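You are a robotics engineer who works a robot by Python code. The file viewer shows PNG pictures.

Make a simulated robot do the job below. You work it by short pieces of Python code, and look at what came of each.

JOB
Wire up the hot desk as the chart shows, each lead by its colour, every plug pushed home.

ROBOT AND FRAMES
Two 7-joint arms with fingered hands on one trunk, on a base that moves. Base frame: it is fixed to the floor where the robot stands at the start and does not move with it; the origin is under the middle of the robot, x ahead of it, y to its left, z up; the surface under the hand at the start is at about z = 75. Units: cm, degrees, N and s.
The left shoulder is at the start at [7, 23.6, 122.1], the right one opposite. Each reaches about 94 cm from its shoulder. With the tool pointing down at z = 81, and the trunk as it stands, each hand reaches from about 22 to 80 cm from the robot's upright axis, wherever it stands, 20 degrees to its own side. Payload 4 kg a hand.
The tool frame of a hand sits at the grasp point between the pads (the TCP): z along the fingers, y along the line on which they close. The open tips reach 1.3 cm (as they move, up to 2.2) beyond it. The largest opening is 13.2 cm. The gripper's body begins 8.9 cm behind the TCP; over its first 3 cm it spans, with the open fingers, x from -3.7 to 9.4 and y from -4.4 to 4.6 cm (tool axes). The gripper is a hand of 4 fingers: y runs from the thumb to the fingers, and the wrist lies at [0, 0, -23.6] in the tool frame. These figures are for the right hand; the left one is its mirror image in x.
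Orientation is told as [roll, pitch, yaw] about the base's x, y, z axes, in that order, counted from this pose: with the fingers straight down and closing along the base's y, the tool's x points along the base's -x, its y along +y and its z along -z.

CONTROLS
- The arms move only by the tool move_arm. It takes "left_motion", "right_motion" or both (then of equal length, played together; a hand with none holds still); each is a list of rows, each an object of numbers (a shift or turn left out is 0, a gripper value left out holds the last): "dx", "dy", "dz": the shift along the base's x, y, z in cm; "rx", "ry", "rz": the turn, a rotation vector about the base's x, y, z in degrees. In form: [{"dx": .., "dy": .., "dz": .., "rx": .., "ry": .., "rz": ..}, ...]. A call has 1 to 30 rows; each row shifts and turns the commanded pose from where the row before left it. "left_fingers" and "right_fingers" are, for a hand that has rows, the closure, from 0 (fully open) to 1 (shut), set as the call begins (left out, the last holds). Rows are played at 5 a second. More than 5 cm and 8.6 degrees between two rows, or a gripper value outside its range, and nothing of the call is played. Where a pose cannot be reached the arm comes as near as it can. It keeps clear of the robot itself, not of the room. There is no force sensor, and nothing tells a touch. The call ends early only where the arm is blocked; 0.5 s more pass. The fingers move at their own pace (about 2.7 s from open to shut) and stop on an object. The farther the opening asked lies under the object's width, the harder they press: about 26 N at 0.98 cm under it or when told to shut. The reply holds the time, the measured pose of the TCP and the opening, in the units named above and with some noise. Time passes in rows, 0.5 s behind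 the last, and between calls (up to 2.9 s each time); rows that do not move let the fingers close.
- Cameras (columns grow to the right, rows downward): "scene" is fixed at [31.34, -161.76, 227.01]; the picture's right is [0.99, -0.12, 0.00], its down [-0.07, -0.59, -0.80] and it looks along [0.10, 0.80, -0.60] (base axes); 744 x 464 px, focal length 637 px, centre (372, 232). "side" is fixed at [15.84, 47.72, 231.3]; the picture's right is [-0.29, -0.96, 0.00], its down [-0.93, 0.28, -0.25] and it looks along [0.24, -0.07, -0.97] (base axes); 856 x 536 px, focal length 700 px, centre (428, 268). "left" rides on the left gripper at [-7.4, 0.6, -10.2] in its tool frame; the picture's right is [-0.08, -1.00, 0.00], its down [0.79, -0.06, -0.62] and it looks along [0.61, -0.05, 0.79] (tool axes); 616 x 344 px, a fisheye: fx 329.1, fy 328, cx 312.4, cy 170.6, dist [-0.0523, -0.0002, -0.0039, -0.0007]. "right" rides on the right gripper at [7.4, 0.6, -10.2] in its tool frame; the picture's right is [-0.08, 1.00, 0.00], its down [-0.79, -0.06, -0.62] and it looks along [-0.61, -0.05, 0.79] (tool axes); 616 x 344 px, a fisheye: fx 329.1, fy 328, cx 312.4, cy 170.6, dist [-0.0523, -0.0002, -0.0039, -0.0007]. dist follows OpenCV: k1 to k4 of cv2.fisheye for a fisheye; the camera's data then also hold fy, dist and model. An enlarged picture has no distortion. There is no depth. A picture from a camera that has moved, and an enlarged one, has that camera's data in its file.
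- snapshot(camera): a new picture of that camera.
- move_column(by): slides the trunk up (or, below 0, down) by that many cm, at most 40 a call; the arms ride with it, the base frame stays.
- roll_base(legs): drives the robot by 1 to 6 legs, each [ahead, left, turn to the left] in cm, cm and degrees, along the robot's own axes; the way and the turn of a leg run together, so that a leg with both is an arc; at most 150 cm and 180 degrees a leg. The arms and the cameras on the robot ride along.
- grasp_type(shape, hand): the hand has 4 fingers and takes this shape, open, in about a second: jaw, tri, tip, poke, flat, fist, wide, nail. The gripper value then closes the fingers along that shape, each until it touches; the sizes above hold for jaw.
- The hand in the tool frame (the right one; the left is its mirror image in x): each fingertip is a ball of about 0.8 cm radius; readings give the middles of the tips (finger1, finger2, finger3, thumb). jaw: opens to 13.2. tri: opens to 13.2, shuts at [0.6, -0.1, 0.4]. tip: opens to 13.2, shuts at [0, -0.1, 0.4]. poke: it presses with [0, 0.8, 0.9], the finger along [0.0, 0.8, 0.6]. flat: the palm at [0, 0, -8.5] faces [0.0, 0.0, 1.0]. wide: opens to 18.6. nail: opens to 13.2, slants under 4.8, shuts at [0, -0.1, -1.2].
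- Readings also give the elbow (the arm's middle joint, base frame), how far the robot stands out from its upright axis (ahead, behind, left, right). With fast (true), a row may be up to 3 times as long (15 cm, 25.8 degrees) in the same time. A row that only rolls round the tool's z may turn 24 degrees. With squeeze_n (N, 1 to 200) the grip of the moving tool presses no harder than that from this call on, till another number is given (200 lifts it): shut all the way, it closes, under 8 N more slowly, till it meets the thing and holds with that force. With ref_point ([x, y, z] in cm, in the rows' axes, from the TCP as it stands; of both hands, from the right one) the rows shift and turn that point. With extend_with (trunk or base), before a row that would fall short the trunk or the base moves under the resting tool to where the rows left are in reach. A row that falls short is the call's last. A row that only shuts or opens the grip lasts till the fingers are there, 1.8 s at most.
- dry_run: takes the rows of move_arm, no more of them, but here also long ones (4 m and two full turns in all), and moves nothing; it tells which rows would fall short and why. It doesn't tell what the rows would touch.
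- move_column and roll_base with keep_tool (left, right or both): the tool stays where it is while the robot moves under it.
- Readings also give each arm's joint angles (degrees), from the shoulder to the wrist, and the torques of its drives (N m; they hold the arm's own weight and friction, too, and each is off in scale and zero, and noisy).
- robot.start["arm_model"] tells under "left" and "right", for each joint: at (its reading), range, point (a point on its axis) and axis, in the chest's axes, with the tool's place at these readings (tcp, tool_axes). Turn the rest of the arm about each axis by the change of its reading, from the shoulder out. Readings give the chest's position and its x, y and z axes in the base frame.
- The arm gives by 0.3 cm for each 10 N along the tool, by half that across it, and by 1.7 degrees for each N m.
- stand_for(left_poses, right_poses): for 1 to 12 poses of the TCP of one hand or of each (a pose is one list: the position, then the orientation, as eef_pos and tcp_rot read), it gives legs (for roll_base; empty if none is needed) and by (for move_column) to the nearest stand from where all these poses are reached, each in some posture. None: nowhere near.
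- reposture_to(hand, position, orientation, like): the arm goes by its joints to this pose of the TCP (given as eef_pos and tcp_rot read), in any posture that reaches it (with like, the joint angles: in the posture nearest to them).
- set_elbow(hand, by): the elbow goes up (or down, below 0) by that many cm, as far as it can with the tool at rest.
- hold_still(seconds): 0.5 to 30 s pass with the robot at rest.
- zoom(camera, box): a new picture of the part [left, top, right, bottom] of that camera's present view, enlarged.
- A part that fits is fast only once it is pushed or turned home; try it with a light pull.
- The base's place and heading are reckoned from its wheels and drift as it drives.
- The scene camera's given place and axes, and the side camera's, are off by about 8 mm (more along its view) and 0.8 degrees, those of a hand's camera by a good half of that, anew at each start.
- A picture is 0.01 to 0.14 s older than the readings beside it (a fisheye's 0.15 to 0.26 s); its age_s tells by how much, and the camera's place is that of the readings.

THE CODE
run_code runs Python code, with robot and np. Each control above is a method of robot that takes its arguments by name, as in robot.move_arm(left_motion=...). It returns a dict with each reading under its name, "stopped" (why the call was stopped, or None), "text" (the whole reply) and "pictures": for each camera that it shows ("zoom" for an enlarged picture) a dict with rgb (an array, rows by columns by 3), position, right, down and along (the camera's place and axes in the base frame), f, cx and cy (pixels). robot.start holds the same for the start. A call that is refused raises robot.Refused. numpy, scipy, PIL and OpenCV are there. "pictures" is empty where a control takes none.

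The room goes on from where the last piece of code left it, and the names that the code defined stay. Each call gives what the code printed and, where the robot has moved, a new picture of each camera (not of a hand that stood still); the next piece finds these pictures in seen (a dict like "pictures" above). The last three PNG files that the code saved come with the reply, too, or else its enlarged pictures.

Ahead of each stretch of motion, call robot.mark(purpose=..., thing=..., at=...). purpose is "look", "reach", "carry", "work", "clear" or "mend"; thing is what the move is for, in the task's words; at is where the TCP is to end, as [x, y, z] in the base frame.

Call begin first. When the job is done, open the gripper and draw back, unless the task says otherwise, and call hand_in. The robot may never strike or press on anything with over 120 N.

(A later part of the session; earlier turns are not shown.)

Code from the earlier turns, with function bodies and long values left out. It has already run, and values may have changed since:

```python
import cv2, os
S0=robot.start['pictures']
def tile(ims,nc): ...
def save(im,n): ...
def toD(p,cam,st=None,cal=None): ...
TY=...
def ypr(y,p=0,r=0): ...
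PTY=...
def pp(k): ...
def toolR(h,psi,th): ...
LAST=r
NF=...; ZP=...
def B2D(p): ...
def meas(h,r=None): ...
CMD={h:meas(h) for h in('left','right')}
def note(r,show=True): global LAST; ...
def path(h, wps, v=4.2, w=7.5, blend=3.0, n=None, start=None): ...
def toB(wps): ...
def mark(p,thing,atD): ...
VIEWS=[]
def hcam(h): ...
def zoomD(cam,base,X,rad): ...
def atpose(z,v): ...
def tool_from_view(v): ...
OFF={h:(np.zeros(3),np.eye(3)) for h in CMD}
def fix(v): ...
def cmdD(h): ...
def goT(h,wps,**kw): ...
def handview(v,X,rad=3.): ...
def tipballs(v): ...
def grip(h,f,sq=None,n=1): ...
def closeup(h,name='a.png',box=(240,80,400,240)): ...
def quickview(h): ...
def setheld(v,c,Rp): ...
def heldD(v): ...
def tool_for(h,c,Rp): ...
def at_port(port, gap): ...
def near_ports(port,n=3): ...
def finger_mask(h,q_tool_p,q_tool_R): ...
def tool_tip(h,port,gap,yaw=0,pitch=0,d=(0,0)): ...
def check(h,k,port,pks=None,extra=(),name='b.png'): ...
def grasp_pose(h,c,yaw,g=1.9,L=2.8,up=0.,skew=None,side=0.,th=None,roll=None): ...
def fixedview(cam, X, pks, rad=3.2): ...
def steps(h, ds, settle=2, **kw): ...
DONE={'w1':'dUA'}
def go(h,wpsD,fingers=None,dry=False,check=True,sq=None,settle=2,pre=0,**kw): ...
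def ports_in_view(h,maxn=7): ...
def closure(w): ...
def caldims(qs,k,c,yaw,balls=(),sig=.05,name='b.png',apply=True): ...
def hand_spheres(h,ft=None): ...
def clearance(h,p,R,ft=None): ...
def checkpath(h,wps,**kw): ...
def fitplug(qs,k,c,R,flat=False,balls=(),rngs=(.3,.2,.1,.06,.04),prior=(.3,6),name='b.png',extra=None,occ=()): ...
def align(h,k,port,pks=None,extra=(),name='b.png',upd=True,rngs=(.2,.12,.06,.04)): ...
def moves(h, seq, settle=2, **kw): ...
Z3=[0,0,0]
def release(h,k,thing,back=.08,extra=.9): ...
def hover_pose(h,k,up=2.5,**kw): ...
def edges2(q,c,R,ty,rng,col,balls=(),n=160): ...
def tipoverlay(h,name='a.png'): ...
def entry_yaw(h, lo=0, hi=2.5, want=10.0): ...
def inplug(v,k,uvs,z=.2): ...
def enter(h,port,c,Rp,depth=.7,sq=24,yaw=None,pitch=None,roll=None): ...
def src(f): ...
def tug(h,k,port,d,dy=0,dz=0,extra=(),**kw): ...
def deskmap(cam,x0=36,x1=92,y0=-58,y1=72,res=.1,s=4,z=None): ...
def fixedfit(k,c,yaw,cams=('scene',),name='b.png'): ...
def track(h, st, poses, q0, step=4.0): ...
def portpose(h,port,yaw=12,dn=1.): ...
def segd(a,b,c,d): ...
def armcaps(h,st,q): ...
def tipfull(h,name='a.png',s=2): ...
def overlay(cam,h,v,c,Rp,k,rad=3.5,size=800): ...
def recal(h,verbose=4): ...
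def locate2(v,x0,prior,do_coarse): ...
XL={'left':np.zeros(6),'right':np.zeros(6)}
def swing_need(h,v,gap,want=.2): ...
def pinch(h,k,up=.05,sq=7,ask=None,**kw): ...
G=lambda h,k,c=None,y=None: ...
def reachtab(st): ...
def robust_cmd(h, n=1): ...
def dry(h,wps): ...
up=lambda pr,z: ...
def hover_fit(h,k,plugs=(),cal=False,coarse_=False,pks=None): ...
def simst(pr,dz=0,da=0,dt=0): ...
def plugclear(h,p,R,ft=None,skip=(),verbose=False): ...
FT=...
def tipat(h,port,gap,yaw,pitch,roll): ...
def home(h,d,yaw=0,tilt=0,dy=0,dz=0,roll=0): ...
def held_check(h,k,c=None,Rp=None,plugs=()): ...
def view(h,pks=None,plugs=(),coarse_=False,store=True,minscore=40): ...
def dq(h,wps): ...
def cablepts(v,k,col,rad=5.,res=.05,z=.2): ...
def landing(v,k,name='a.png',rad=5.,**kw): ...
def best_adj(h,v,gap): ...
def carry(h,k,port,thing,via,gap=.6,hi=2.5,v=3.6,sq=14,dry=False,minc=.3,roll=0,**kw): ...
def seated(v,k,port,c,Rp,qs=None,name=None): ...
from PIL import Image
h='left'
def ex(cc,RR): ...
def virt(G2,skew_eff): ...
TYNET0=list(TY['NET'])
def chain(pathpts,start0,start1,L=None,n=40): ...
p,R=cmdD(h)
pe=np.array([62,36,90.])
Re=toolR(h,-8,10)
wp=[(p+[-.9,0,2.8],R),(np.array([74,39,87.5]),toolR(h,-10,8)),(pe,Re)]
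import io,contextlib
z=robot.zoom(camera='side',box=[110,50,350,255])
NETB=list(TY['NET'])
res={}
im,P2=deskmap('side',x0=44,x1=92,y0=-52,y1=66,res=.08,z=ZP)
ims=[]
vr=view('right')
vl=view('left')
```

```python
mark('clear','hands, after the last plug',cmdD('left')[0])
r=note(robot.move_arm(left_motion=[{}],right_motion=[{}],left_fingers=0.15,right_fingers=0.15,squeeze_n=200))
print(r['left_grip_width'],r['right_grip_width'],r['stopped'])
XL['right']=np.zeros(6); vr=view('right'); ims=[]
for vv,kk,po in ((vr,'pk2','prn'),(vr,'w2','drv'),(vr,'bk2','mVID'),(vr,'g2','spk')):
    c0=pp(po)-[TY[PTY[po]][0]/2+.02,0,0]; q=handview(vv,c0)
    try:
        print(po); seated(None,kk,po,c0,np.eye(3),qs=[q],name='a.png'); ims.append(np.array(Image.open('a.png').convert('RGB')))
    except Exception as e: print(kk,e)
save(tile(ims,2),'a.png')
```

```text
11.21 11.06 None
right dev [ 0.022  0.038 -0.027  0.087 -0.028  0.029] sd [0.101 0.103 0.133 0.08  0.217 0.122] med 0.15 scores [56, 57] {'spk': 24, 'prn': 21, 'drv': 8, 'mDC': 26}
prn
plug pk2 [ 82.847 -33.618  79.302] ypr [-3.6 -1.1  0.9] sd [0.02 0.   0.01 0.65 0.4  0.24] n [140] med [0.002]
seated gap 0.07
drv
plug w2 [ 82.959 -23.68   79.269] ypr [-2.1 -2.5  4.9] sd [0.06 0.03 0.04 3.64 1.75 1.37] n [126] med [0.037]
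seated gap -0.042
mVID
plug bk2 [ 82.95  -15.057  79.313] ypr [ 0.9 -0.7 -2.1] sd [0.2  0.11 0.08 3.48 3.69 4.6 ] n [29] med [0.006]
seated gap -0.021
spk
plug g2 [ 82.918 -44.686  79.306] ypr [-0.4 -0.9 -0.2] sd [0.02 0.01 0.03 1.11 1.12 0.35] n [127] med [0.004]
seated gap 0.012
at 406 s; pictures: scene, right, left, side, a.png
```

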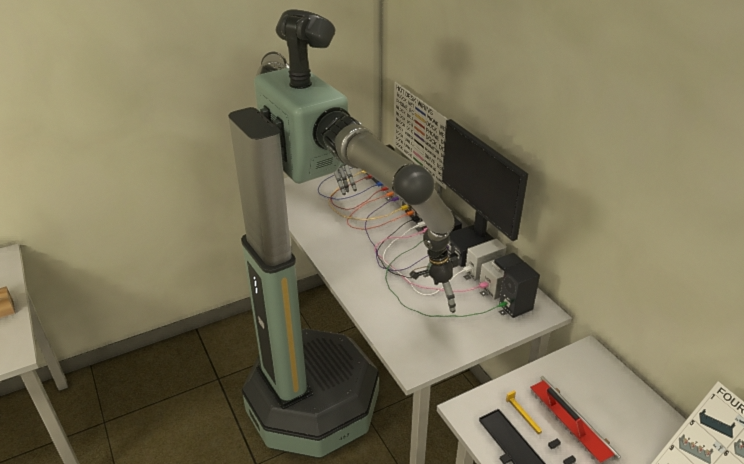

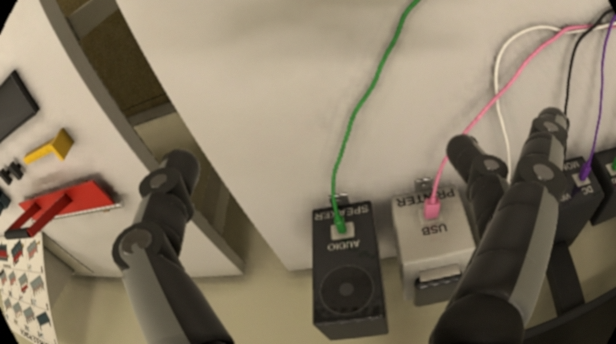

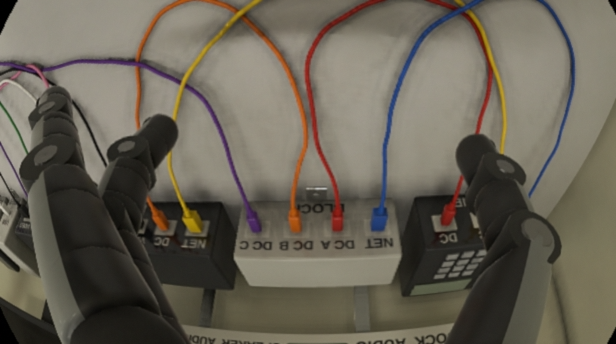

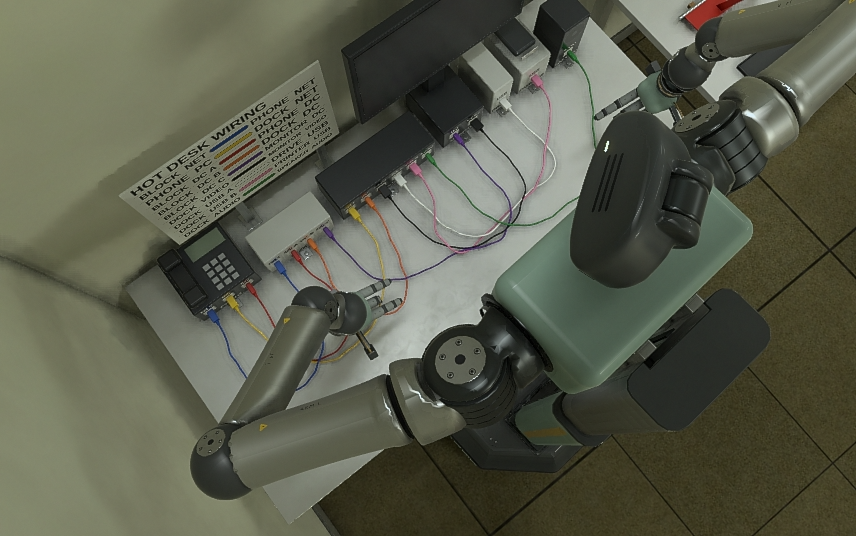

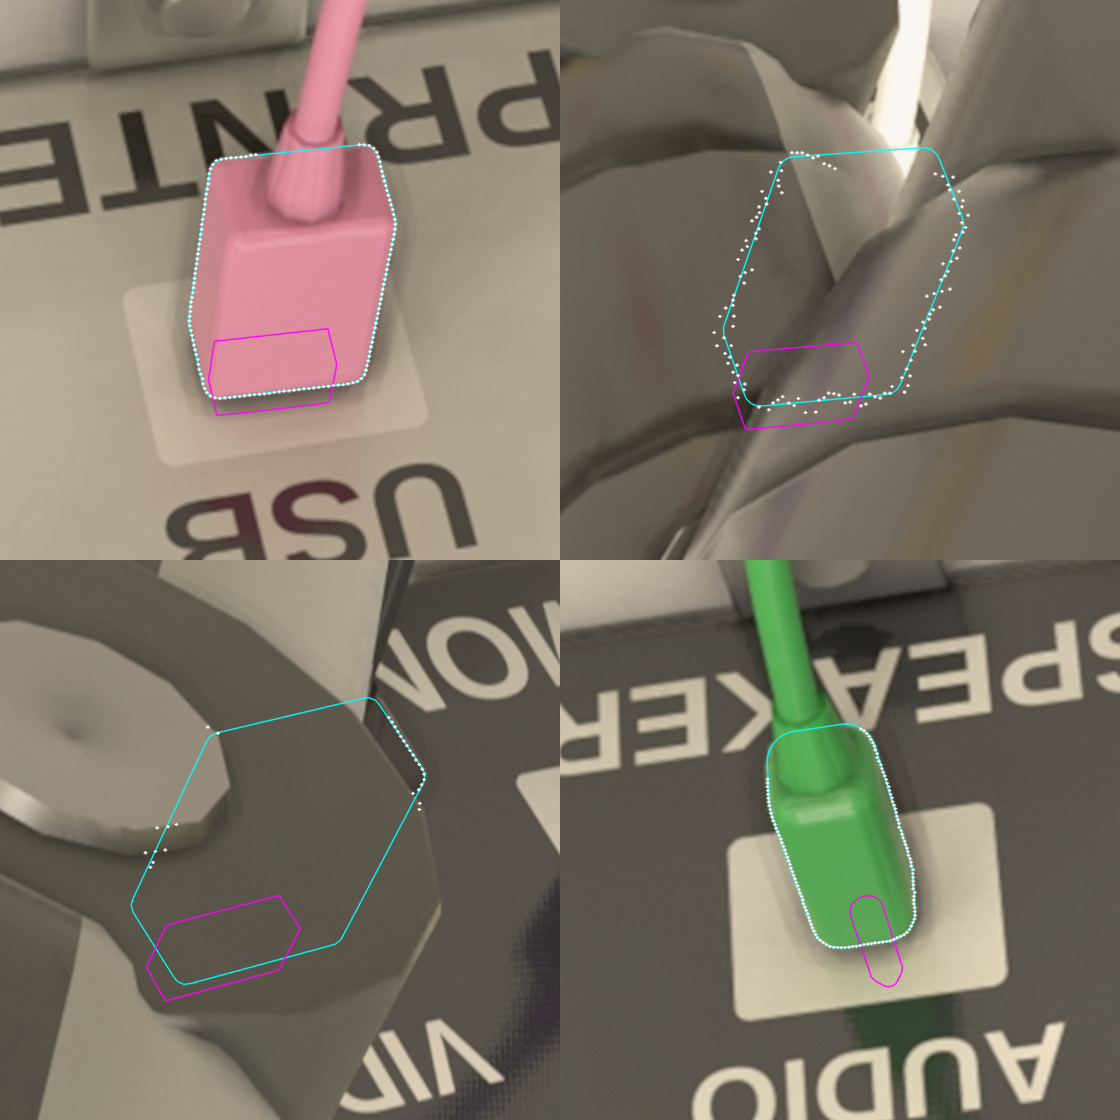

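```python
ims=[]
for i in (18,20,22,23,29):
    vv=VIEWS[i]
    try:
        q=atpose(vv['z']['prn'],vv); c0=pp('prn')-[1.42,0,0]; print(i,vv['t'])
        seated(None,'pk2','prn',c0,np.eye(3),qs=[q],name='a.png'); ims.append(np.array(Image.open('a.png').convert('RGB')))
    except Exception as e: print(i,e)
save(tile(ims,3),'a.png')
```

```text
18 174.8
plug pk2 [ 82.853 -33.619  79.315] ypr [-3.9 -0.7  0.7] sd [0.01 0.03 0.01 0.36 0.37 0.93] n [138] med [0.002]
seated gap 0.064
20 185.7
plug pk2 [ 82.861 -33.611  79.303] ypr [-4.2 -1.   0.8] sd [0.04 0.01 0.02 1.64 0.98 0.47] n [141] med [0.003]
seated gap 0.057
22 210.1
plug pk2 [ 82.848 -33.612  79.303] ypr [-3.9 -1.   0.6] sd [0.03 0.01 0.01 0.75 0.5  0.4 ] n [112] med [0.003]
seated gap 0.069
23 217.0
plug pk2 [ 82.843 -33.611  79.309] ypr [-4.1 -0.7  0.6] sd [0.01 0.02 0.01 0.5  0.46 0.67] n [138] med [0.003]
seated gap 0.074
29 334.5
plug pk2 [ 82.894 -33.703  79.348] ypr [-0.6  0.8 -0.6] sd [0.5  0.18 0.14 9.98 5.72 7.31] n [5] med [0.003]
seated gap 0.02
at 406 s; pictures: a.png
```

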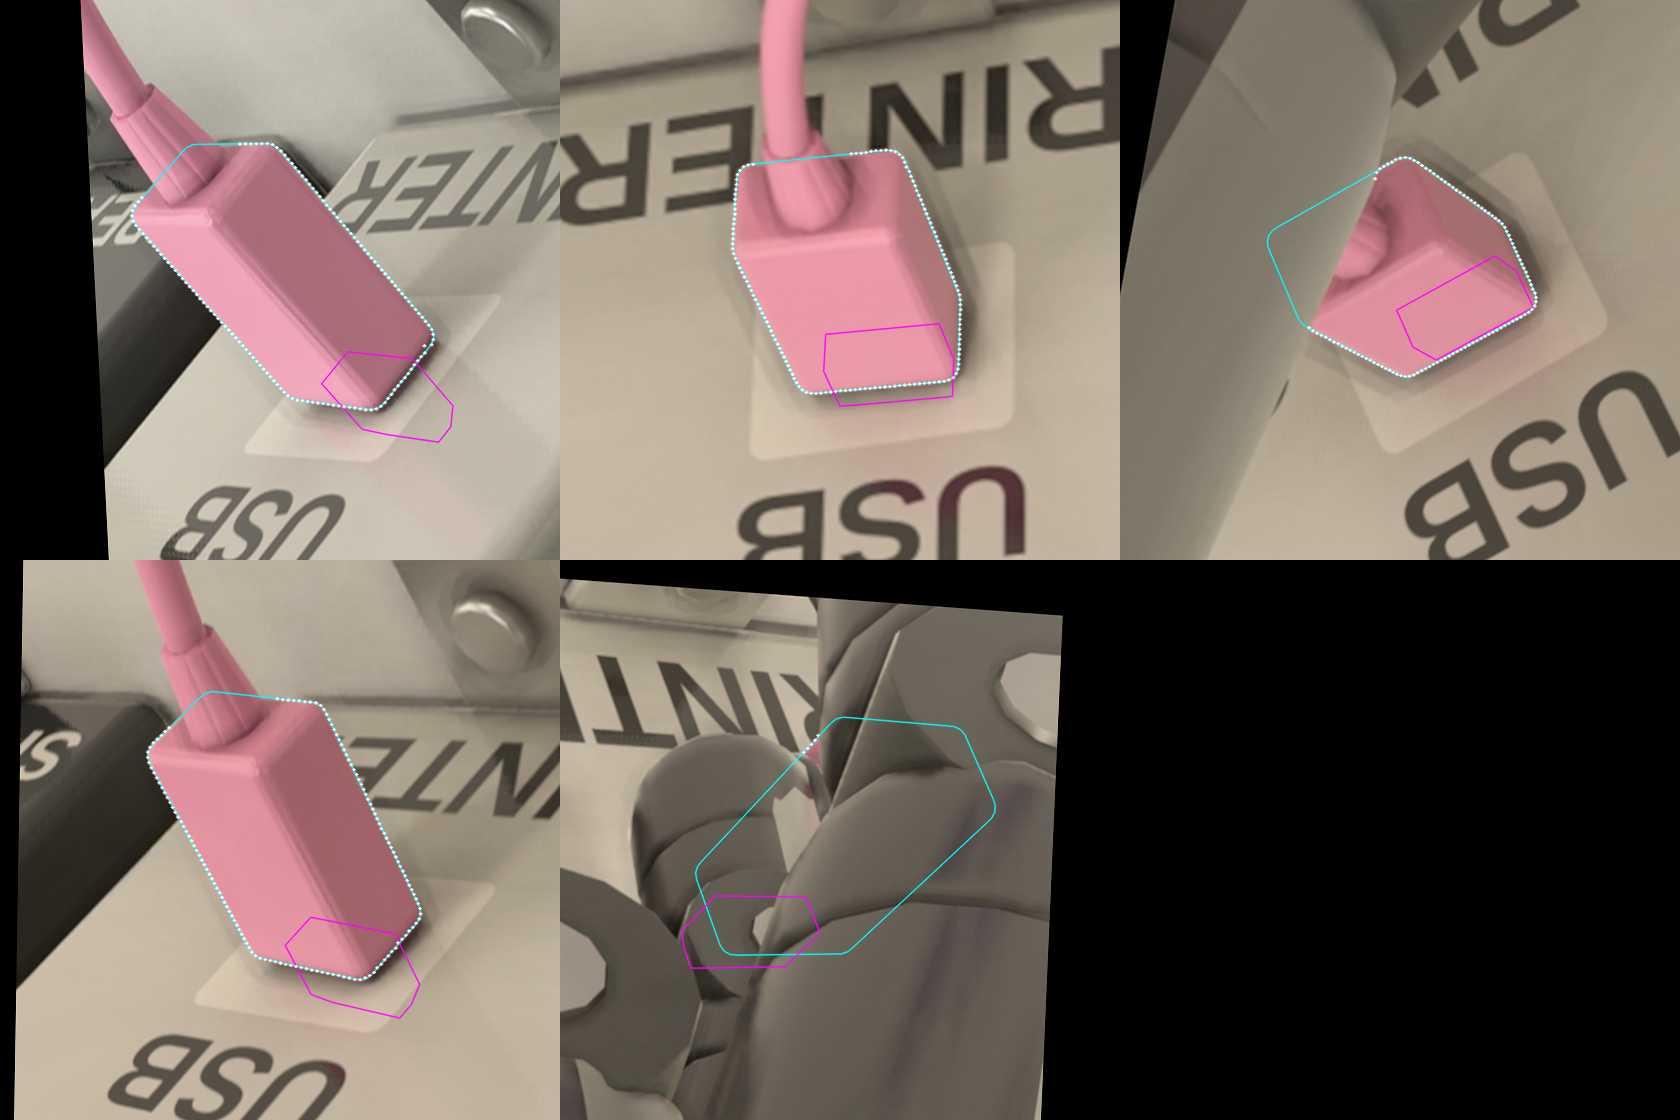

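```python
h='right'; k='pk2'; port='prn'
cP=np.array([82.848,-33.615,79.305]); yP=-3.8
print(cmdD(h)[0],OFF[h][0],FT[h],meas(h)[0],CMD[h][0])
ftO=[[2.3,10.5,-1.3],[0,2.1,.55],[-2.3,10.5,-1.3],[0,-2.2,.3]]
ftC=[[2.3,7.75,.42],[0,1.35,.45],[-2.3,7.75,.42],[0,-1.7,.25]]
for th in (5,8):
  for sk in (8,10,12):
    for ro in (1,3):
      for g in (2.05,):
        p,R=grasp_pose(h,cP,0.,g=g,skew=sk,th=th,roll=ro,up=3.42)
        print(th,sk,ro,g,p.round(2),'open',round(clearance(h,p,R,ftO),2),plugclear(h,p,R,ft=ftO,skip=('prn',)),'hover',round(clearance(h,p+[-.3,0,2.3],R,ftO),2),'shut+push',round(clearance(h,p+[.25,0,0],R,ftC),2),plugclear(h,p+[.25,0,0],R,ft=ftC,skip=('prn',)))
```

```text
[ 59.962 -42.002  90.99 ] [ 0.016 -0.25  -0.222] [[2.3, 7.8, 0.38], [0, 1.2, 0.45], [-2.3, 7.8, 0.38], [0, -1.6, 0.2]] [ 71.3  -17.26  91.2 ] [ 71.379 -17.173  90.999]
5 8 1 2.05 [ 82.15 -33.53  79.89] open 0.32 0.76 hover 0.68 shut+push -0.29 0.13
5 8 3 2.05 [ 82.15 -33.54  79.89] open 0.29 1.09 hover 0.66 shut+push -0.29 0.2
5 10 1 2.05 [ 82.14 -33.53  79.89] open 0.56 0.76 hover 0.88 shut+push -0.04 0.1
5 10 3 2.05 [ 82.15 -33.55  79.89] open 0.56 1.1 hover 0.88 shut+push -0.05 0.17
5 12 1 2.05 [ 82.14 -33.53  79.89] open 0.39 0.77 hover 0.71 shut+push 0.17 0.07
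5 12 3 2.05 [ 82.14 -33.55  79.89] open 0.43 1.1 hover 0.71 shut+push 0.2 0.14
8 8 1 2.05 [ 82.12 -33.53  79.89] open 0.57 0.86 hover 0.87 shut+push -0.17 0.15
8 8 3 2.05 [ 82.13 -33.55  79.89] open 0.55 1.2 hover 0.85 shut+push -0.17 0.25
8 10 1 2.05 [ 82.12 -33.54  79.89] open 0.78 0.86 hover 1.09 shut+push 0.08 0.12
8 10 3 2.05 [ 82.12 -33.55  79.89] open 0.8 1.2 hover 1.09 shut+push 0.07 0.22
8 12 1 2.05 [ 82.12 -33.54  79.89] open 0.61 0.86 hover 0.92 shut+push 0.33 0.09
8 12 3 2.05 [ 82.12 -33.55  79.89] open 0.64 1.2 hover 0.92 shut+push 0.31 0.2
at 406 s; pictures: none, as the robot has not moved
```

```python
pG0,RG0=grasp_pose(h,cP,0.,g=2.05,skew=11.5,th=8,roll=3,up=3.42); pH=pG0+[-.7,0,2.4]
wp=[(np.array([74,-36,87.]),RG0),(pH,RG0)]
print(dq(h,wp+[(pG0,RG0),(pG0+[1.3,0,0],RG0)]))
ps=path(h,toB([(p-OFF[h][0],OFF[h][1].T@R) for p,R in wp]),v=3.,blend=2.5); print(len(ps),[round(clearance(h,B2D(p)+OFF[h][0],RG0),1) for p,R in ps])
mark('mend','pink lead, plug askew in PRINTER USB',pG0)
r=goT(h,wp,v=3.,blend=2.5,fingers=closure(2.7))
XL[h]=np.zeros(6); v=view(h); p,R=tool_from_view(v); print('hand - cmd',p-cmdD(h)[0]); 
c0=pp(port)-[1.42,0,0]; cc,RR=fitplug([handview(v,c0)],k,cP,ypr(yP),balls=tipballs(v),rngs=(.2,.1,.06,.04),prior=(.15,4))
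print(LAST[h+'_fingertips'])
```

```text
every row is in reach
11 [np.float64(21.3), np.float64(19.6), np.float64(17.1), np.float64(14.6), np.float64(12.1), np.float64(9.6), np.float64(7.2), np.float64(4.9), np.float64(2.6), np.float64(1.1), np.float64(0.4)]
right t 408.8 D [ 81.565 -33.206  82.503] meas-cmd(D) [ 0.16   0.097 -0.011] [ 0.26 -0.03 -0.26] w 2.7 q [42.8, 62.3, -72.5, 83.3, -53.3, -14.7, 4.7] chest z 139.85
   elbow [ 55. -46. 127.]
right dev [-0.099 -0.1    0.073  0.007 -0.039  0.027] sd [0.058 0.033 0.053 0.065 0.249 0.056] med 0.11 scores [69, 69] {'prn': 15, 'spk': 26, 'drv': 19, 'mDC': 25}
hand - cmd [0.024 0.163 0.055]
plug pk2 [ 82.884 -33.617  79.259] ypr [-3.6 -1.3  0.8] sd [0.06 0.01 0.08 1.07 1.24 0.39] n [128] med [0.001]
[[2.34, 9.59, -0.73], [-0.04, 2.12, 0.58], [-2.28, 10.24, -1.06], [-0.01, -2.26, 0.3]]
at 409 s; pictures: scene, right, side, b.png
```

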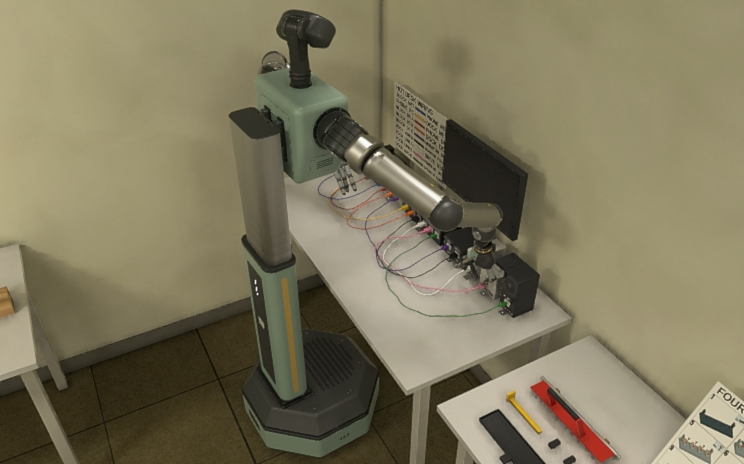

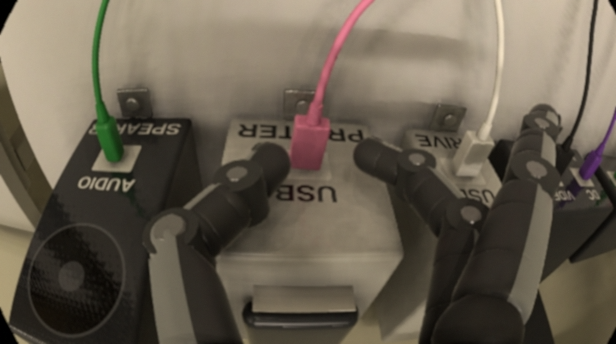

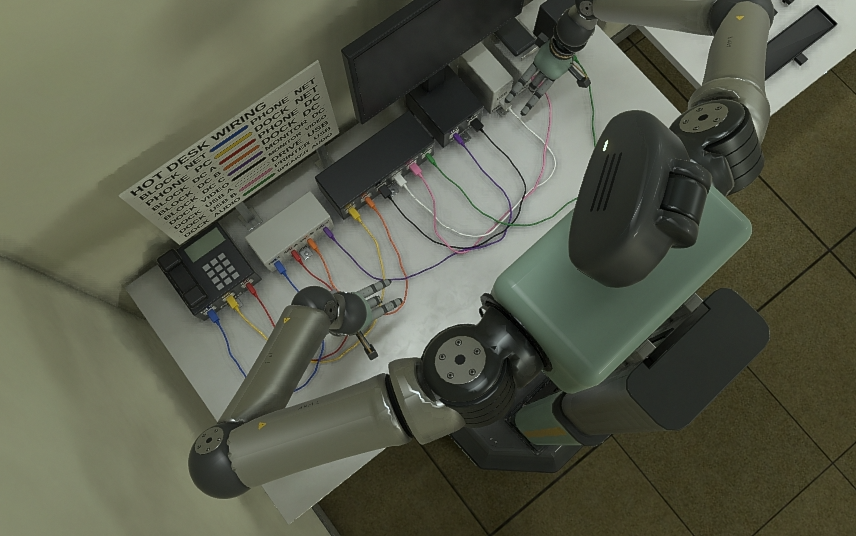

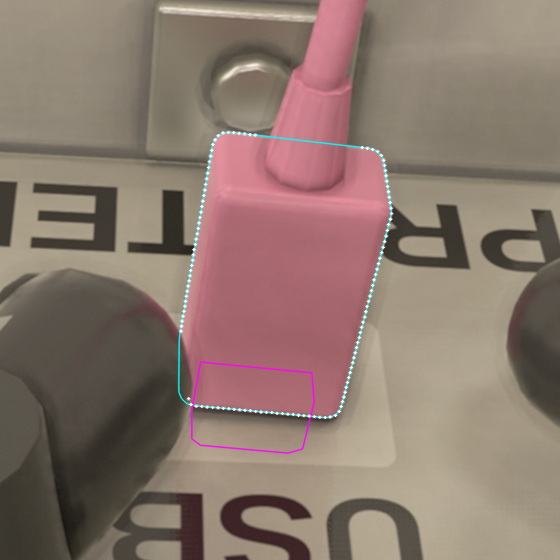

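```python
fix(v)
r=goT(h,[(pG0+[-.25,0,1.1],RG0),(pG0,RG0)],n=4,blend=.5,settle=1)
v=view(h); p,R=tool_from_view(v); print('hand-target',p-pG0,round(clearance(h,p,R),2),plugclear(h,p,R,skip=('prn',)))
c,Rp=fitplug([handview(v,cP)],k,cP,ypr(yP),balls=tipballs(v),rngs=(.2,.1,.06,.04),prior=(.15,4)); print([(Rp.T@(b-c)).round(2) for b,_ in tipballs(v)])
```

```text
right t 410.0 D [ 82.181 -33.634  80.163] meas-cmd(D) [ 0.099 -0.169  0.104] [0.16 0.   0.08] w 2.71 q [42.0, 59.5, -73.4, 78.0, -50.7, -13.8, 1.0] chest z 139.86
   elbow [ 55. -45. 126.]
right dev [-0.124  0.019  0.222  0.021 -0.026  0.064] sd [0.043 0.027 0.045 0.056 0.213 0.055] med 0.11 scores [78, 78, 43] {'prn': 20, 'spk': 24, 'drv': 12, 'mVID': 16, 'mDC': 26}
hand-target [-0.06  -0.082  0.279] 0.72 1.16
plug pk2 [ 82.886 -33.614  79.26 ] ypr [-3.6 -1.6  0.7] sd [0.05 0.01 0.05 0.86 0.88 0.36] n [141] med [0.001]
[array([-1.26,  2.03,  0.46]), array([-0.14, -2.2 ,  0.36])]
at 410 s; pictures: scene, right, side, b.png
```

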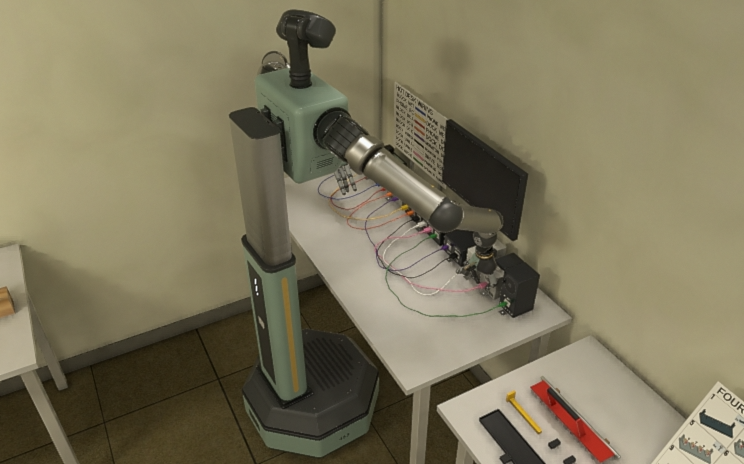

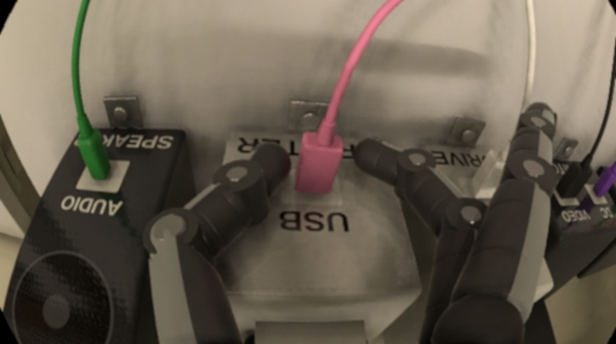

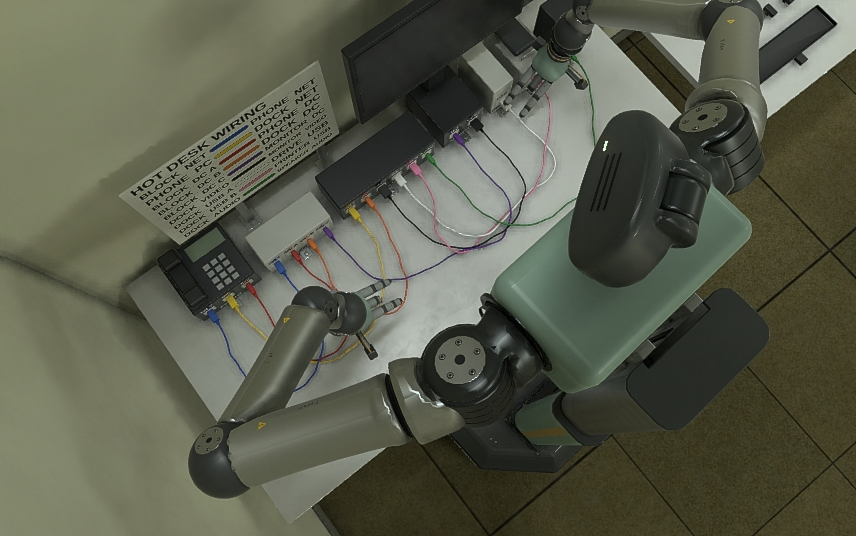

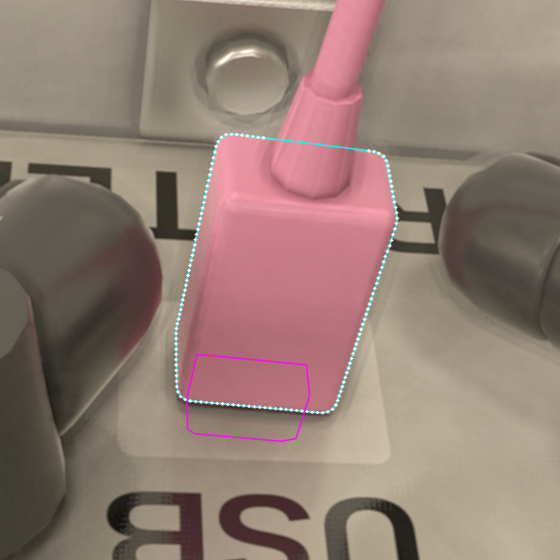

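```python
r=moves(h,[([.1,.04,-.22],Z3)],settle=0,right_fingers=closure(2.1),squeeze_n=7)
r=grip(h,closure(1.15),7,n=1); note(robot.hold_still(seconds=0.5))
v=view(h); p,R=fix(v); print('hand-target',p-pG0,round(clearance(h,p,R),2),plugclear(h,p,R,skip=('prn',)),LAST[h+'_fingertips'],LAST[h+'_grip_width'])
c,Rp=fitplug([handview(v,c)],k,c,Rp,balls=tipballs(v),rngs=(.2,.1,.06,.04),prior=(.15,4)); setheld(v,c,Rp); print([(Rp.T@(b-c)).round(2) for b,_ in tipballs(v)])
seated(v,k,port,c,Rp)
```

```text
right t 410.6 D [ 82.328 -33.51   79.823] meas-cmd(D) [ 0.147 -0.085 -0.016] [ 0.08 -0.11  0.07] w 2.29 q [42.0, 59.0, -73.4, 77.4, -50.5, -13.8, 0.8] chest z 139.86
[[2.27, 9.74, -0.79], [0.07, 1.77, 0.38], [-2.33, 10.17, -1.1], [0.05, -1.98, 0.29]] [13.97, 10.86, 6.23, 1.19, 0.33, -0.09, -0.1]
right t 411.7 D [ 82.337 -33.567  79.803] meas-cmd(D) [ 0.156 -0.142 -0.036] [ 0.08 -0.11 -0.03] w 1.59 q [42.0, 59.1, -73.4, 77.4, -50.5, -13.8, 0.8] chest z 139.85
[[2.3, 9.01, -0.2], [-0.03, 1.42, 0.43], [-2.28, 9.05, -0.31], [0.0, -1.69, 0.27]] [13.6, 9.78, 6.37, 1.7, 0.19, 0.27, -0.14]
right dev [-0.051 -0.047  0.16  -0.005 -0.082  0.002] sd [0.091 0.029 0.098 0.055 0.505 0.055] med 0.12 scores [75, 75, 65] {'prn': 16, 'spk': 24, 'drv': 14, 'mVID': 21, 'mDC': 24}
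hand-target [ 0.146 -0.048 -0.054] 0.57 -0.37 [[2.39, 8.76, 0.03], [0.01, 1.3, 0.46], [-2.29, 8.66, 0.06], [-0.01, -1.74, 0.23]] 1.45
plug pk2 [ 82.887 -33.635  79.286] ypr [-3.  -0.5  0.6] sd [0.06 0.01 0.07 1.13 1.11 0.48] n [86] med [0.001]
in tool [-0.516 -0.187  0.624] rel ypr [-14.7   1.9  -3. ]
[array([-0.9 ,  1.3 ,  0.15]), array([-0.12, -1.64,  0.08])]
plug pk2 [ 82.843 -33.645  79.332] ypr [-2.9  0.1  0.8] sd [0.02 0.01 0.02 0.97 0.75 0.33] n [87] med [0.002]
seated gap 0.072
at 412 s; pictures: scene, right, side, b.png
```

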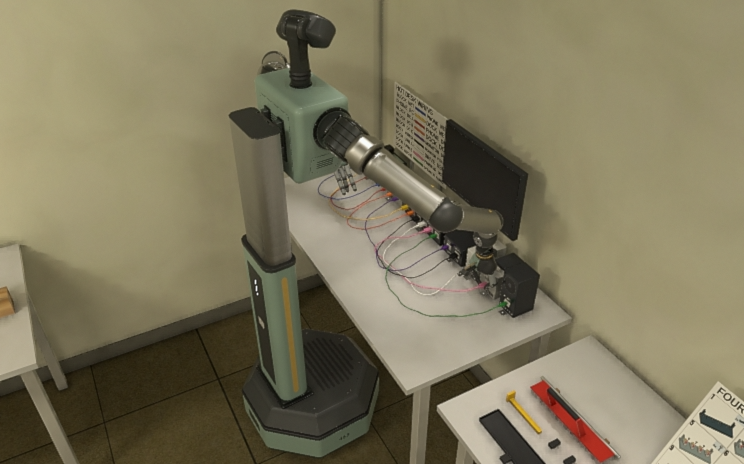

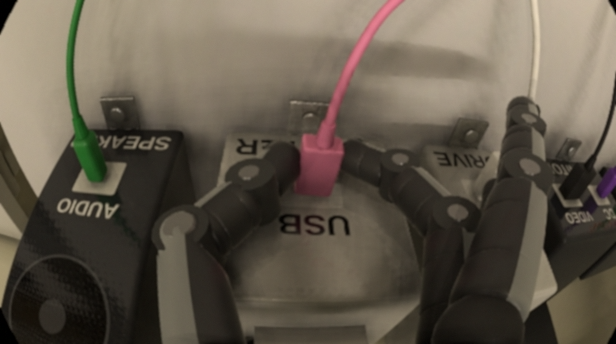

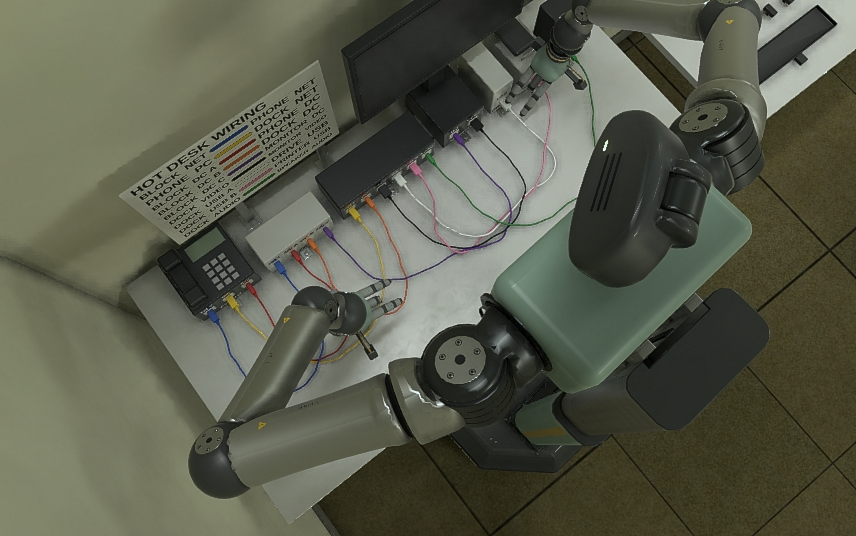

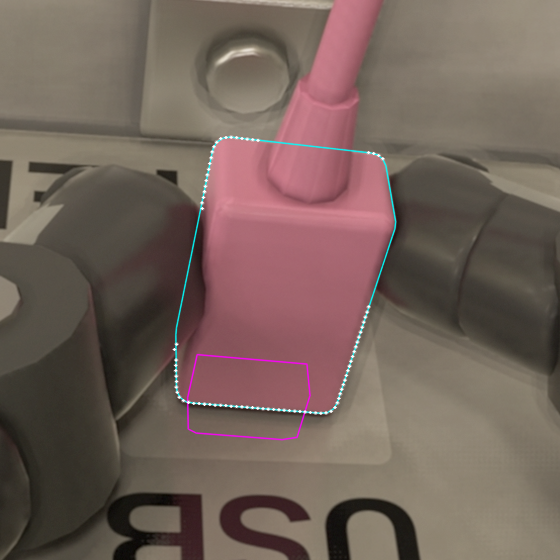

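```python
mark('mend','pink lead, push square into PRINTER USB',cmdD(h)[0]+[.1,-.1,0])
r=moves(h,[([.03,-.03,0.02],[2.,0,0])],settle=0,squeeze_n=24,right_fingers=closure(.9))
r=moves(h,[([.15,-.04,0],Z3),([.25,-.03,0],Z3),([.25,-.02,0.01],Z3),([.22,0,0.01],Z3)],right_fingers=closure(.6))
v,c,Rp=align(h,k,port,upd=False); plugclear(h,*tool_from_view(v),verbose=True,skip=('prn',)); gap=seated(v,k,port,c,Rp); dv=(tool_from_view(v)[0]-cmdD(h)[0]); defl=-dv[0]; print(dv)
```

```text
right t 412.8 D [ 82.289 -33.688  79.813] meas-cmd(D) [ 0.077 -0.217 -0.052] [0.06 0.07 0.05] w 1.49 q [41.8, 59.3, -73.0, 76.2, -50.3, -11.1, -0.2] chest z 139.85
[[2.39, 8.76, 0.03], [0.01, 1.3, 0.46], [-2.3, 8.55, -0.02], [0.03, -1.62, 0.32]] [14.26, 9.86, 6.59, 1.29, 0.49, 0.24, -0.17]
right t 414.1 D [ 82.589 -33.69   79.823] meas-cmd(D) [-0.492 -0.129 -0.062] [0.06 0.58 0.17] w 1.46 q [42.4, 58.4, -73.1, 74.6, -51.2, -10.6, -0.7] chest z 139.89
[[2.25, 7.73, 0.37], [0.01, 1.3, 0.46], [-2.24, 7.83, 0.32], [-0.08, -1.56, 0.29]] [20.69, 8.21, 10.18, 1.1, 3.48, -0.09, -0.18]
right dev [-0.018 -0.038  0.083  0.064 -0.052  0.008] sd [0.057 0.033 0.059 0.061 0.306 0.06 ] med 0.14 scores [70, 70, 70] {'prn': 16, 'spk': 24, 'drv': 8, 'mVID': 20, 'mDC': 26}
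hand - cmd [-0.708 -0.087 -0.136]
plug pk2 [ 82.945 -33.72   79.286] ypr [ 0.1 -0.2  1. ] sd [0.07 0.02 0.07 1.12 1.22 0.49] n [83] med [0.001]
in tool [-0.431 -0.038  0.522] rel ypr [-11.6   1.5  -4.3]
TIP - PORT [ 0.932  0.003 -0.034]  front-face gap -0.032  hand clearance 0.32
tips in plug [array([-0.71,  1.22,  0.1 ]), array([-0.04, -1.56, -0.1 ])] [3.48, -0.09]
{'drv': (0.47, 25)}
plug pk2 [ 82.896 -33.733  79.339] ypr [0.5 0.5 1.5] sd [0.02 0.01 0.02 0.96 0.77 0.36] n [83] med [0.003]
seated gap 0.018
[-0.708 -0.087 -0.136]
at 414 s; pictures: scene, side, b.png
```

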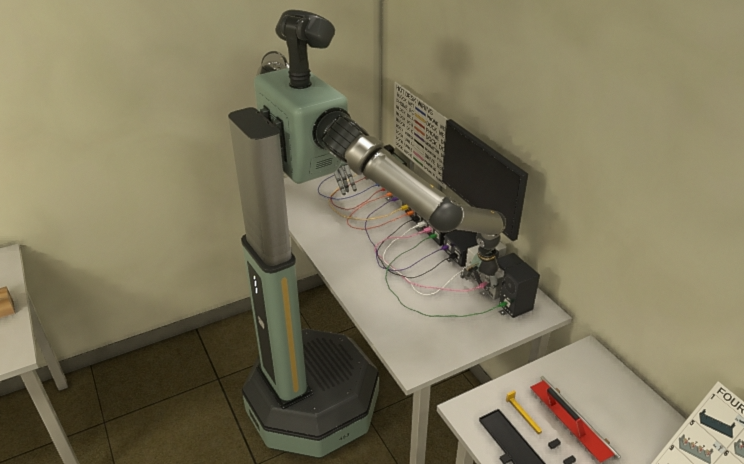

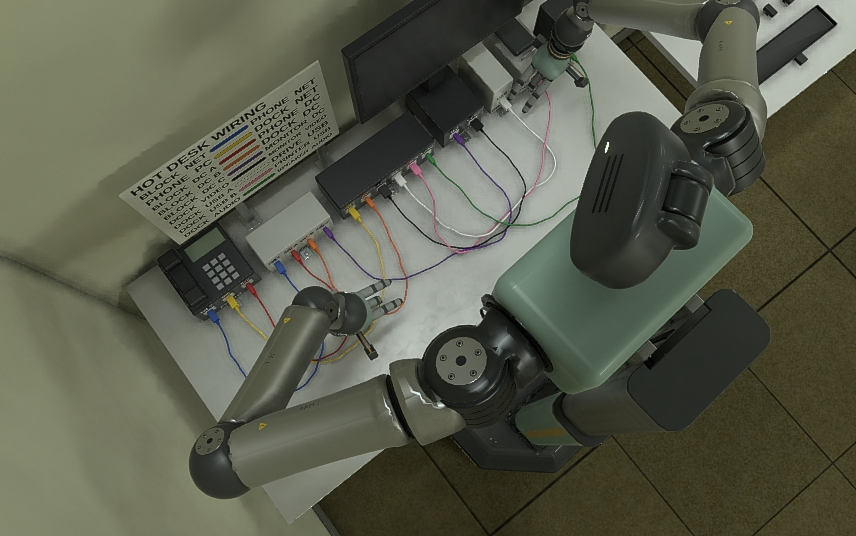

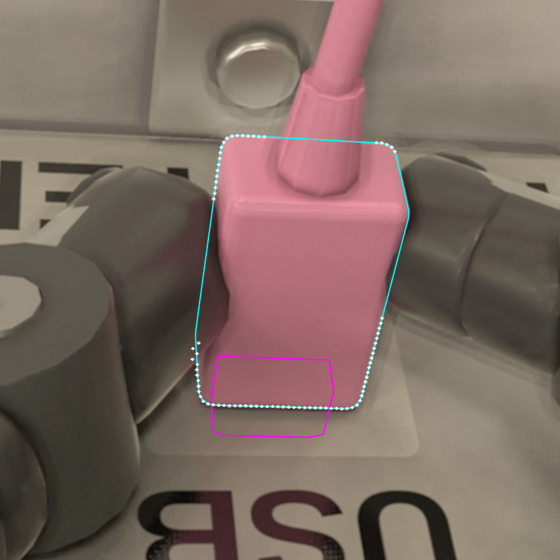

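```python
r=moves(h,[([-.25,0,0],Z3),([-.27,0,0],Z3),([-.2,0,0],Z3)],settle=1)
v,c,Rp=align(h,k,port,upd=False); gap=seated(v,k,port,c,Rp)
release(h,'pk2','pink lead, plug in PRINTER USB',back=0,extra=.9); recal(h,verbose=False)
p,R=cmdD(h); print(plugclear(h,p,R,verbose=True),clearance(h,p,R))
pe=np.array([63,-30,90.]); Re=toolR(h,8,10)
wp=[(p+[-.9,0,2.8],R),(np.array([74,-32,87.5]),toolR(h,10,9)),(pe,Re)]
checkpath(h,wp,blend=1.8); print(dq(h,wp))
```

```text
right t 415.0 D [ 82.352 -33.745  79.853] meas-cmd(D) [-0.01  -0.185 -0.032] [-0.03  0.05 -0.06] w 1.46 q [41.8, 59.2, -72.9, 76.0, -50.4, -11.2, -0.2] chest z 139.89
[[2.29, 7.82, 0.36], [0.01, 1.3, 0.46], [-2.24, 7.83, 0.32], [-0.08, -1.56, 0.29]] [14.52, 9.02, 7.17, 2.99, 0.88, 0.72, -0.14]
right dev [-0.004 -0.062 -0.03   0.079 -0.008  0.039] sd [0.039 0.035 0.04  0.063 0.188 0.066] med 0.08 scores [71, 71, 71] {'prn': 15, 'spk': 24, 'drv': 11, 'mVID': 18, 'mDC': 26}
hand - cmd [-0.053 -0.06  -0.115]
plug pk2 [ 82.927 -33.708  79.31 ] ypr [-0.1 -0.2  0.6] sd [0.07 0.02 0.07 1.04 1.17 0.45] n [82] med [0.001]
in tool [-0.469 -0.06   0.527] rel ypr [-11.8   2.   -4.6]
TIP - PORT [ 0.913  0.005 -0.011]  front-face gap -0.013  hand clearance 0.38
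tips in plug [array([-0.75,  1.23,  0.1 ]), array([-0.08, -1.55, -0.11])] [0.88, 0.72]
plug pk2 [ 82.904 -33.715  79.333] ypr [-0.1  0.2  0.6] sd [0.02 0.01 0.02 0.97 0.75 0.35] n [83] med [0.002]
seated gap 0.009
opened to 2.64
{'drv': (1.16, 25), 'prn': (0.31, 16)}
0.31 0.3755563905581494
clearance [ 0.7  2.1  5.4  9.  12.8 16.8 19.4 20.5]
every row is in reach
at 417 s; pictures: scene, right, side, b.png
```

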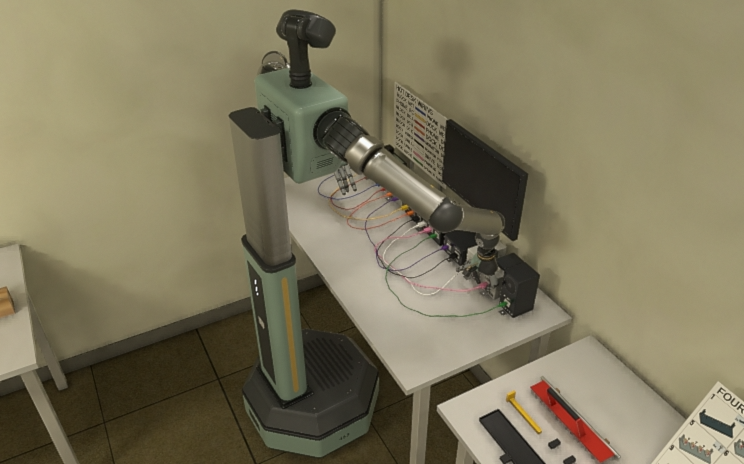

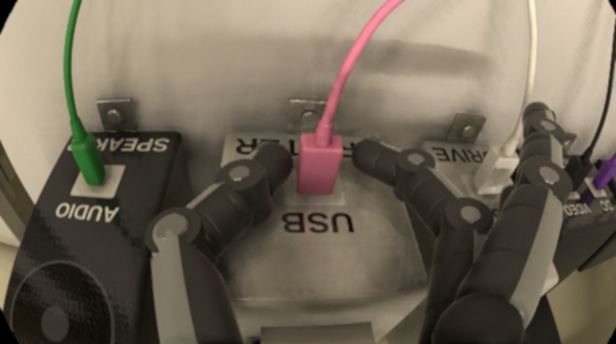

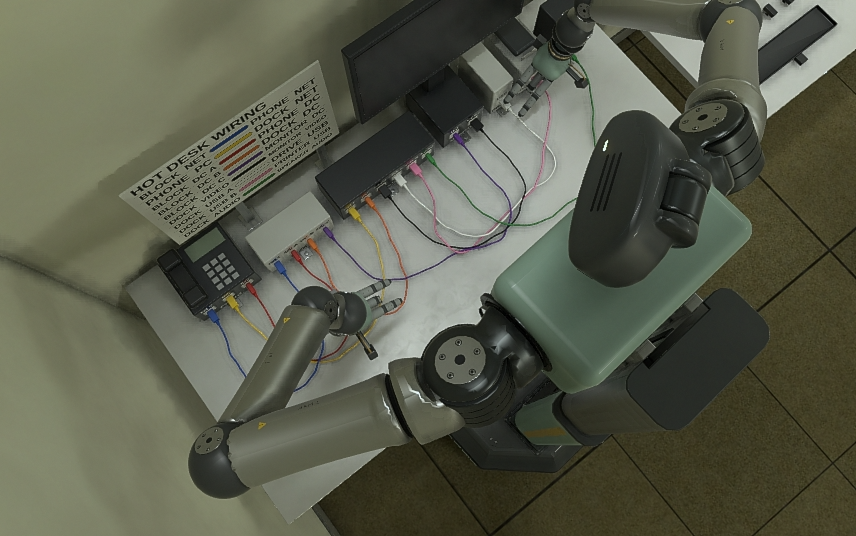

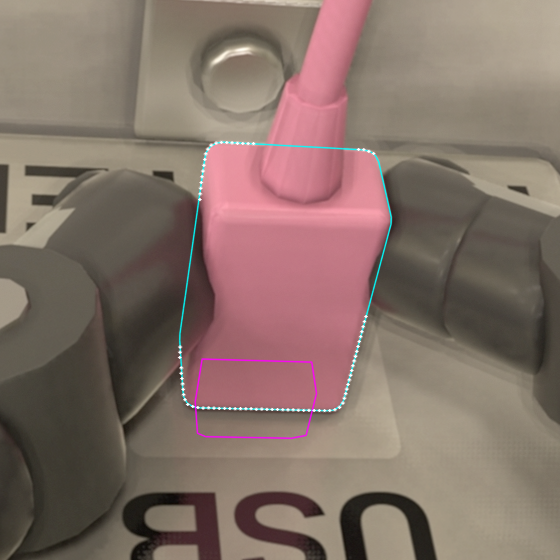

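```python
mark('clear','pink lead, plug in PRINTER USB',pe)
r=goT(h,wp,blend=1.8,fingers=closure(9.))
for cam in ('scene','side'): S0[cam]=robot.snapshot(camera=cam)['pictures'][cam]
ims=[]; res2={}
for kk,po in sorted(DONE.items(),key=lambda a:-pp(a[1])[1]):
    TY['NET'][:]=NETB if kk.startswith('bl') else TYNET0
    c0=pp(po)-[TY[PTY[po]][0]/2+.02,0,0]; q=toD(zoomD('side',S0['side'],c0,3.2),'side')
    try:
        with contextlib.redirect_stdout(io.StringIO()) as f:
            cc,RR=fitplug([q],kk,c0,np.eye(3),rngs=(.2,.12,.1),prior=(.3,3),name='a.png',extra=lambda c,R:np.r_[np.tile((c[2]-ZP+.02)/.01,10),np.tile(R[2,:2]/.01,10)])
    except Exception as e: print(po,e); continue
    g=NF-(cc+RR[:,0]*TY[PTY[po]][0]/2)[0]; res2[po]=g
    print(po,kk,'gap',round(g,2),'was',round(res[po],2),'yaw',round(np.degrees(np.arctan2(RR[1,0],RR[0,0])),1))
    im=np.array(Image.open('a.png').convert('RGB').resize((280,280))); cv2.putText(im,po,(5,20),0,.7,(255,255,0),2); ims.append(im)
TY['NET'][:]=NETB
XL['right']=np.zeros(6); vr=view('right'); im2=[]
for kk,po in (('pk2','prn'),('w2','drv'),('bk2','mVID'),('g2','spk')):
    c0=pp(po)-[TY[PTY[po]][0]/2+.02,0,0]
    try:
        print(po); seated(None,kk,po,c0,np.eye(3),qs=[handview(vr,c0)],name='b.png'); im2.append(np.array(Image.open('b.png').convert('RGB')))
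    except Exception as e: print(kk,e)
save(tile(ims,6),'a.png'); save(tile(im2,2),'b.png')
```

```text
right t 418.9 D [ 63.075 -29.759  90.013] meas-cmd(D) [0.16  0.065 0.012] [ 0.16 -0.05  0.13] w 8.58 q [29.3, 86.5, -74.0, 128.6, -43.9, -32.9, 23.2] chest z 139.92
   elbow [ 45. -52. 136.]
pNET bl1 gap 0.03 was 0.03 yaw -2.2
pPC y1 gap 0.03 was 0.03 yaw -0.8
pDC r1 gap 0.04 was 0.04 yaw -1.2
bNET bl2 gap 0.02 was 0.02 yaw -1.5
bA r2 gap 0.03 was 0.03 yaw -1.1
bB o1 gap 0.06 was 0.06 yaw -0.4
bC pu1 gap 0.07 was 0.06 yaw 2.4
dNET y2 gap 0.02 was 0.02 yaw -0.5
dDC o2 gap 0.05 was 0.06 yaw -0.2
dVID bk1 gap 0.05 was 0.05 yaw 0.5
dUA w1 gap 0.02 was 0.02 yaw -0.1
dUB pk1 gap 0.0 was 0.0 yaw -0.5
dAUD g1 gap 0.02 was 0.02 yaw -1.0
mDC pu2 gap 0.05 was 0.06 yaw -0.5
mVID bk2 gap 0.06 was 0.06 yaw 2.1
drv w2 gap 0.02 was 0.01 yaw 0.8
prn pk2 gap -0.01 was 0.06 yaw -0.0
spk g2 gap 0.01 was 0.01 yaw -0.7
right dev [-0.043  0.009 -0.006  0.002 -0.019  0.057] sd [0.088 0.124 0.112 0.105 0.2   0.163] med 0.09 scores [69, 69] {'prn': 22, 'drv': 21, 'mVID': 21, 'mDC': 19}
prn
plug pk2 [ 82.923 -33.709  79.325] ypr [-0.3 -0.1  0.7] sd [0.02 0.   0.01 0.52 0.38 0.19] n [141] med [0.002]
seated gap -0.01
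drv
plug w2 [ 82.891 -23.767  79.306] ypr [ 1.1 -0.8  0.8] sd [0.02 0.01 0.01 0.6  0.39 0.24] n [141] med [0.003]
seated gap 0.023
mVID
plug bk2 [ 82.921 -15.049  79.274] ypr [ 0.6 -2.3 -1. ] sd [0.02 0.01 0.01 0.64 0.45 0.4 ] n [141] med [0.004]
seated gap 0.009
spk
g2 Singular matrix
at 419 s; pictures: scene, right, side, a.png, b.png
```

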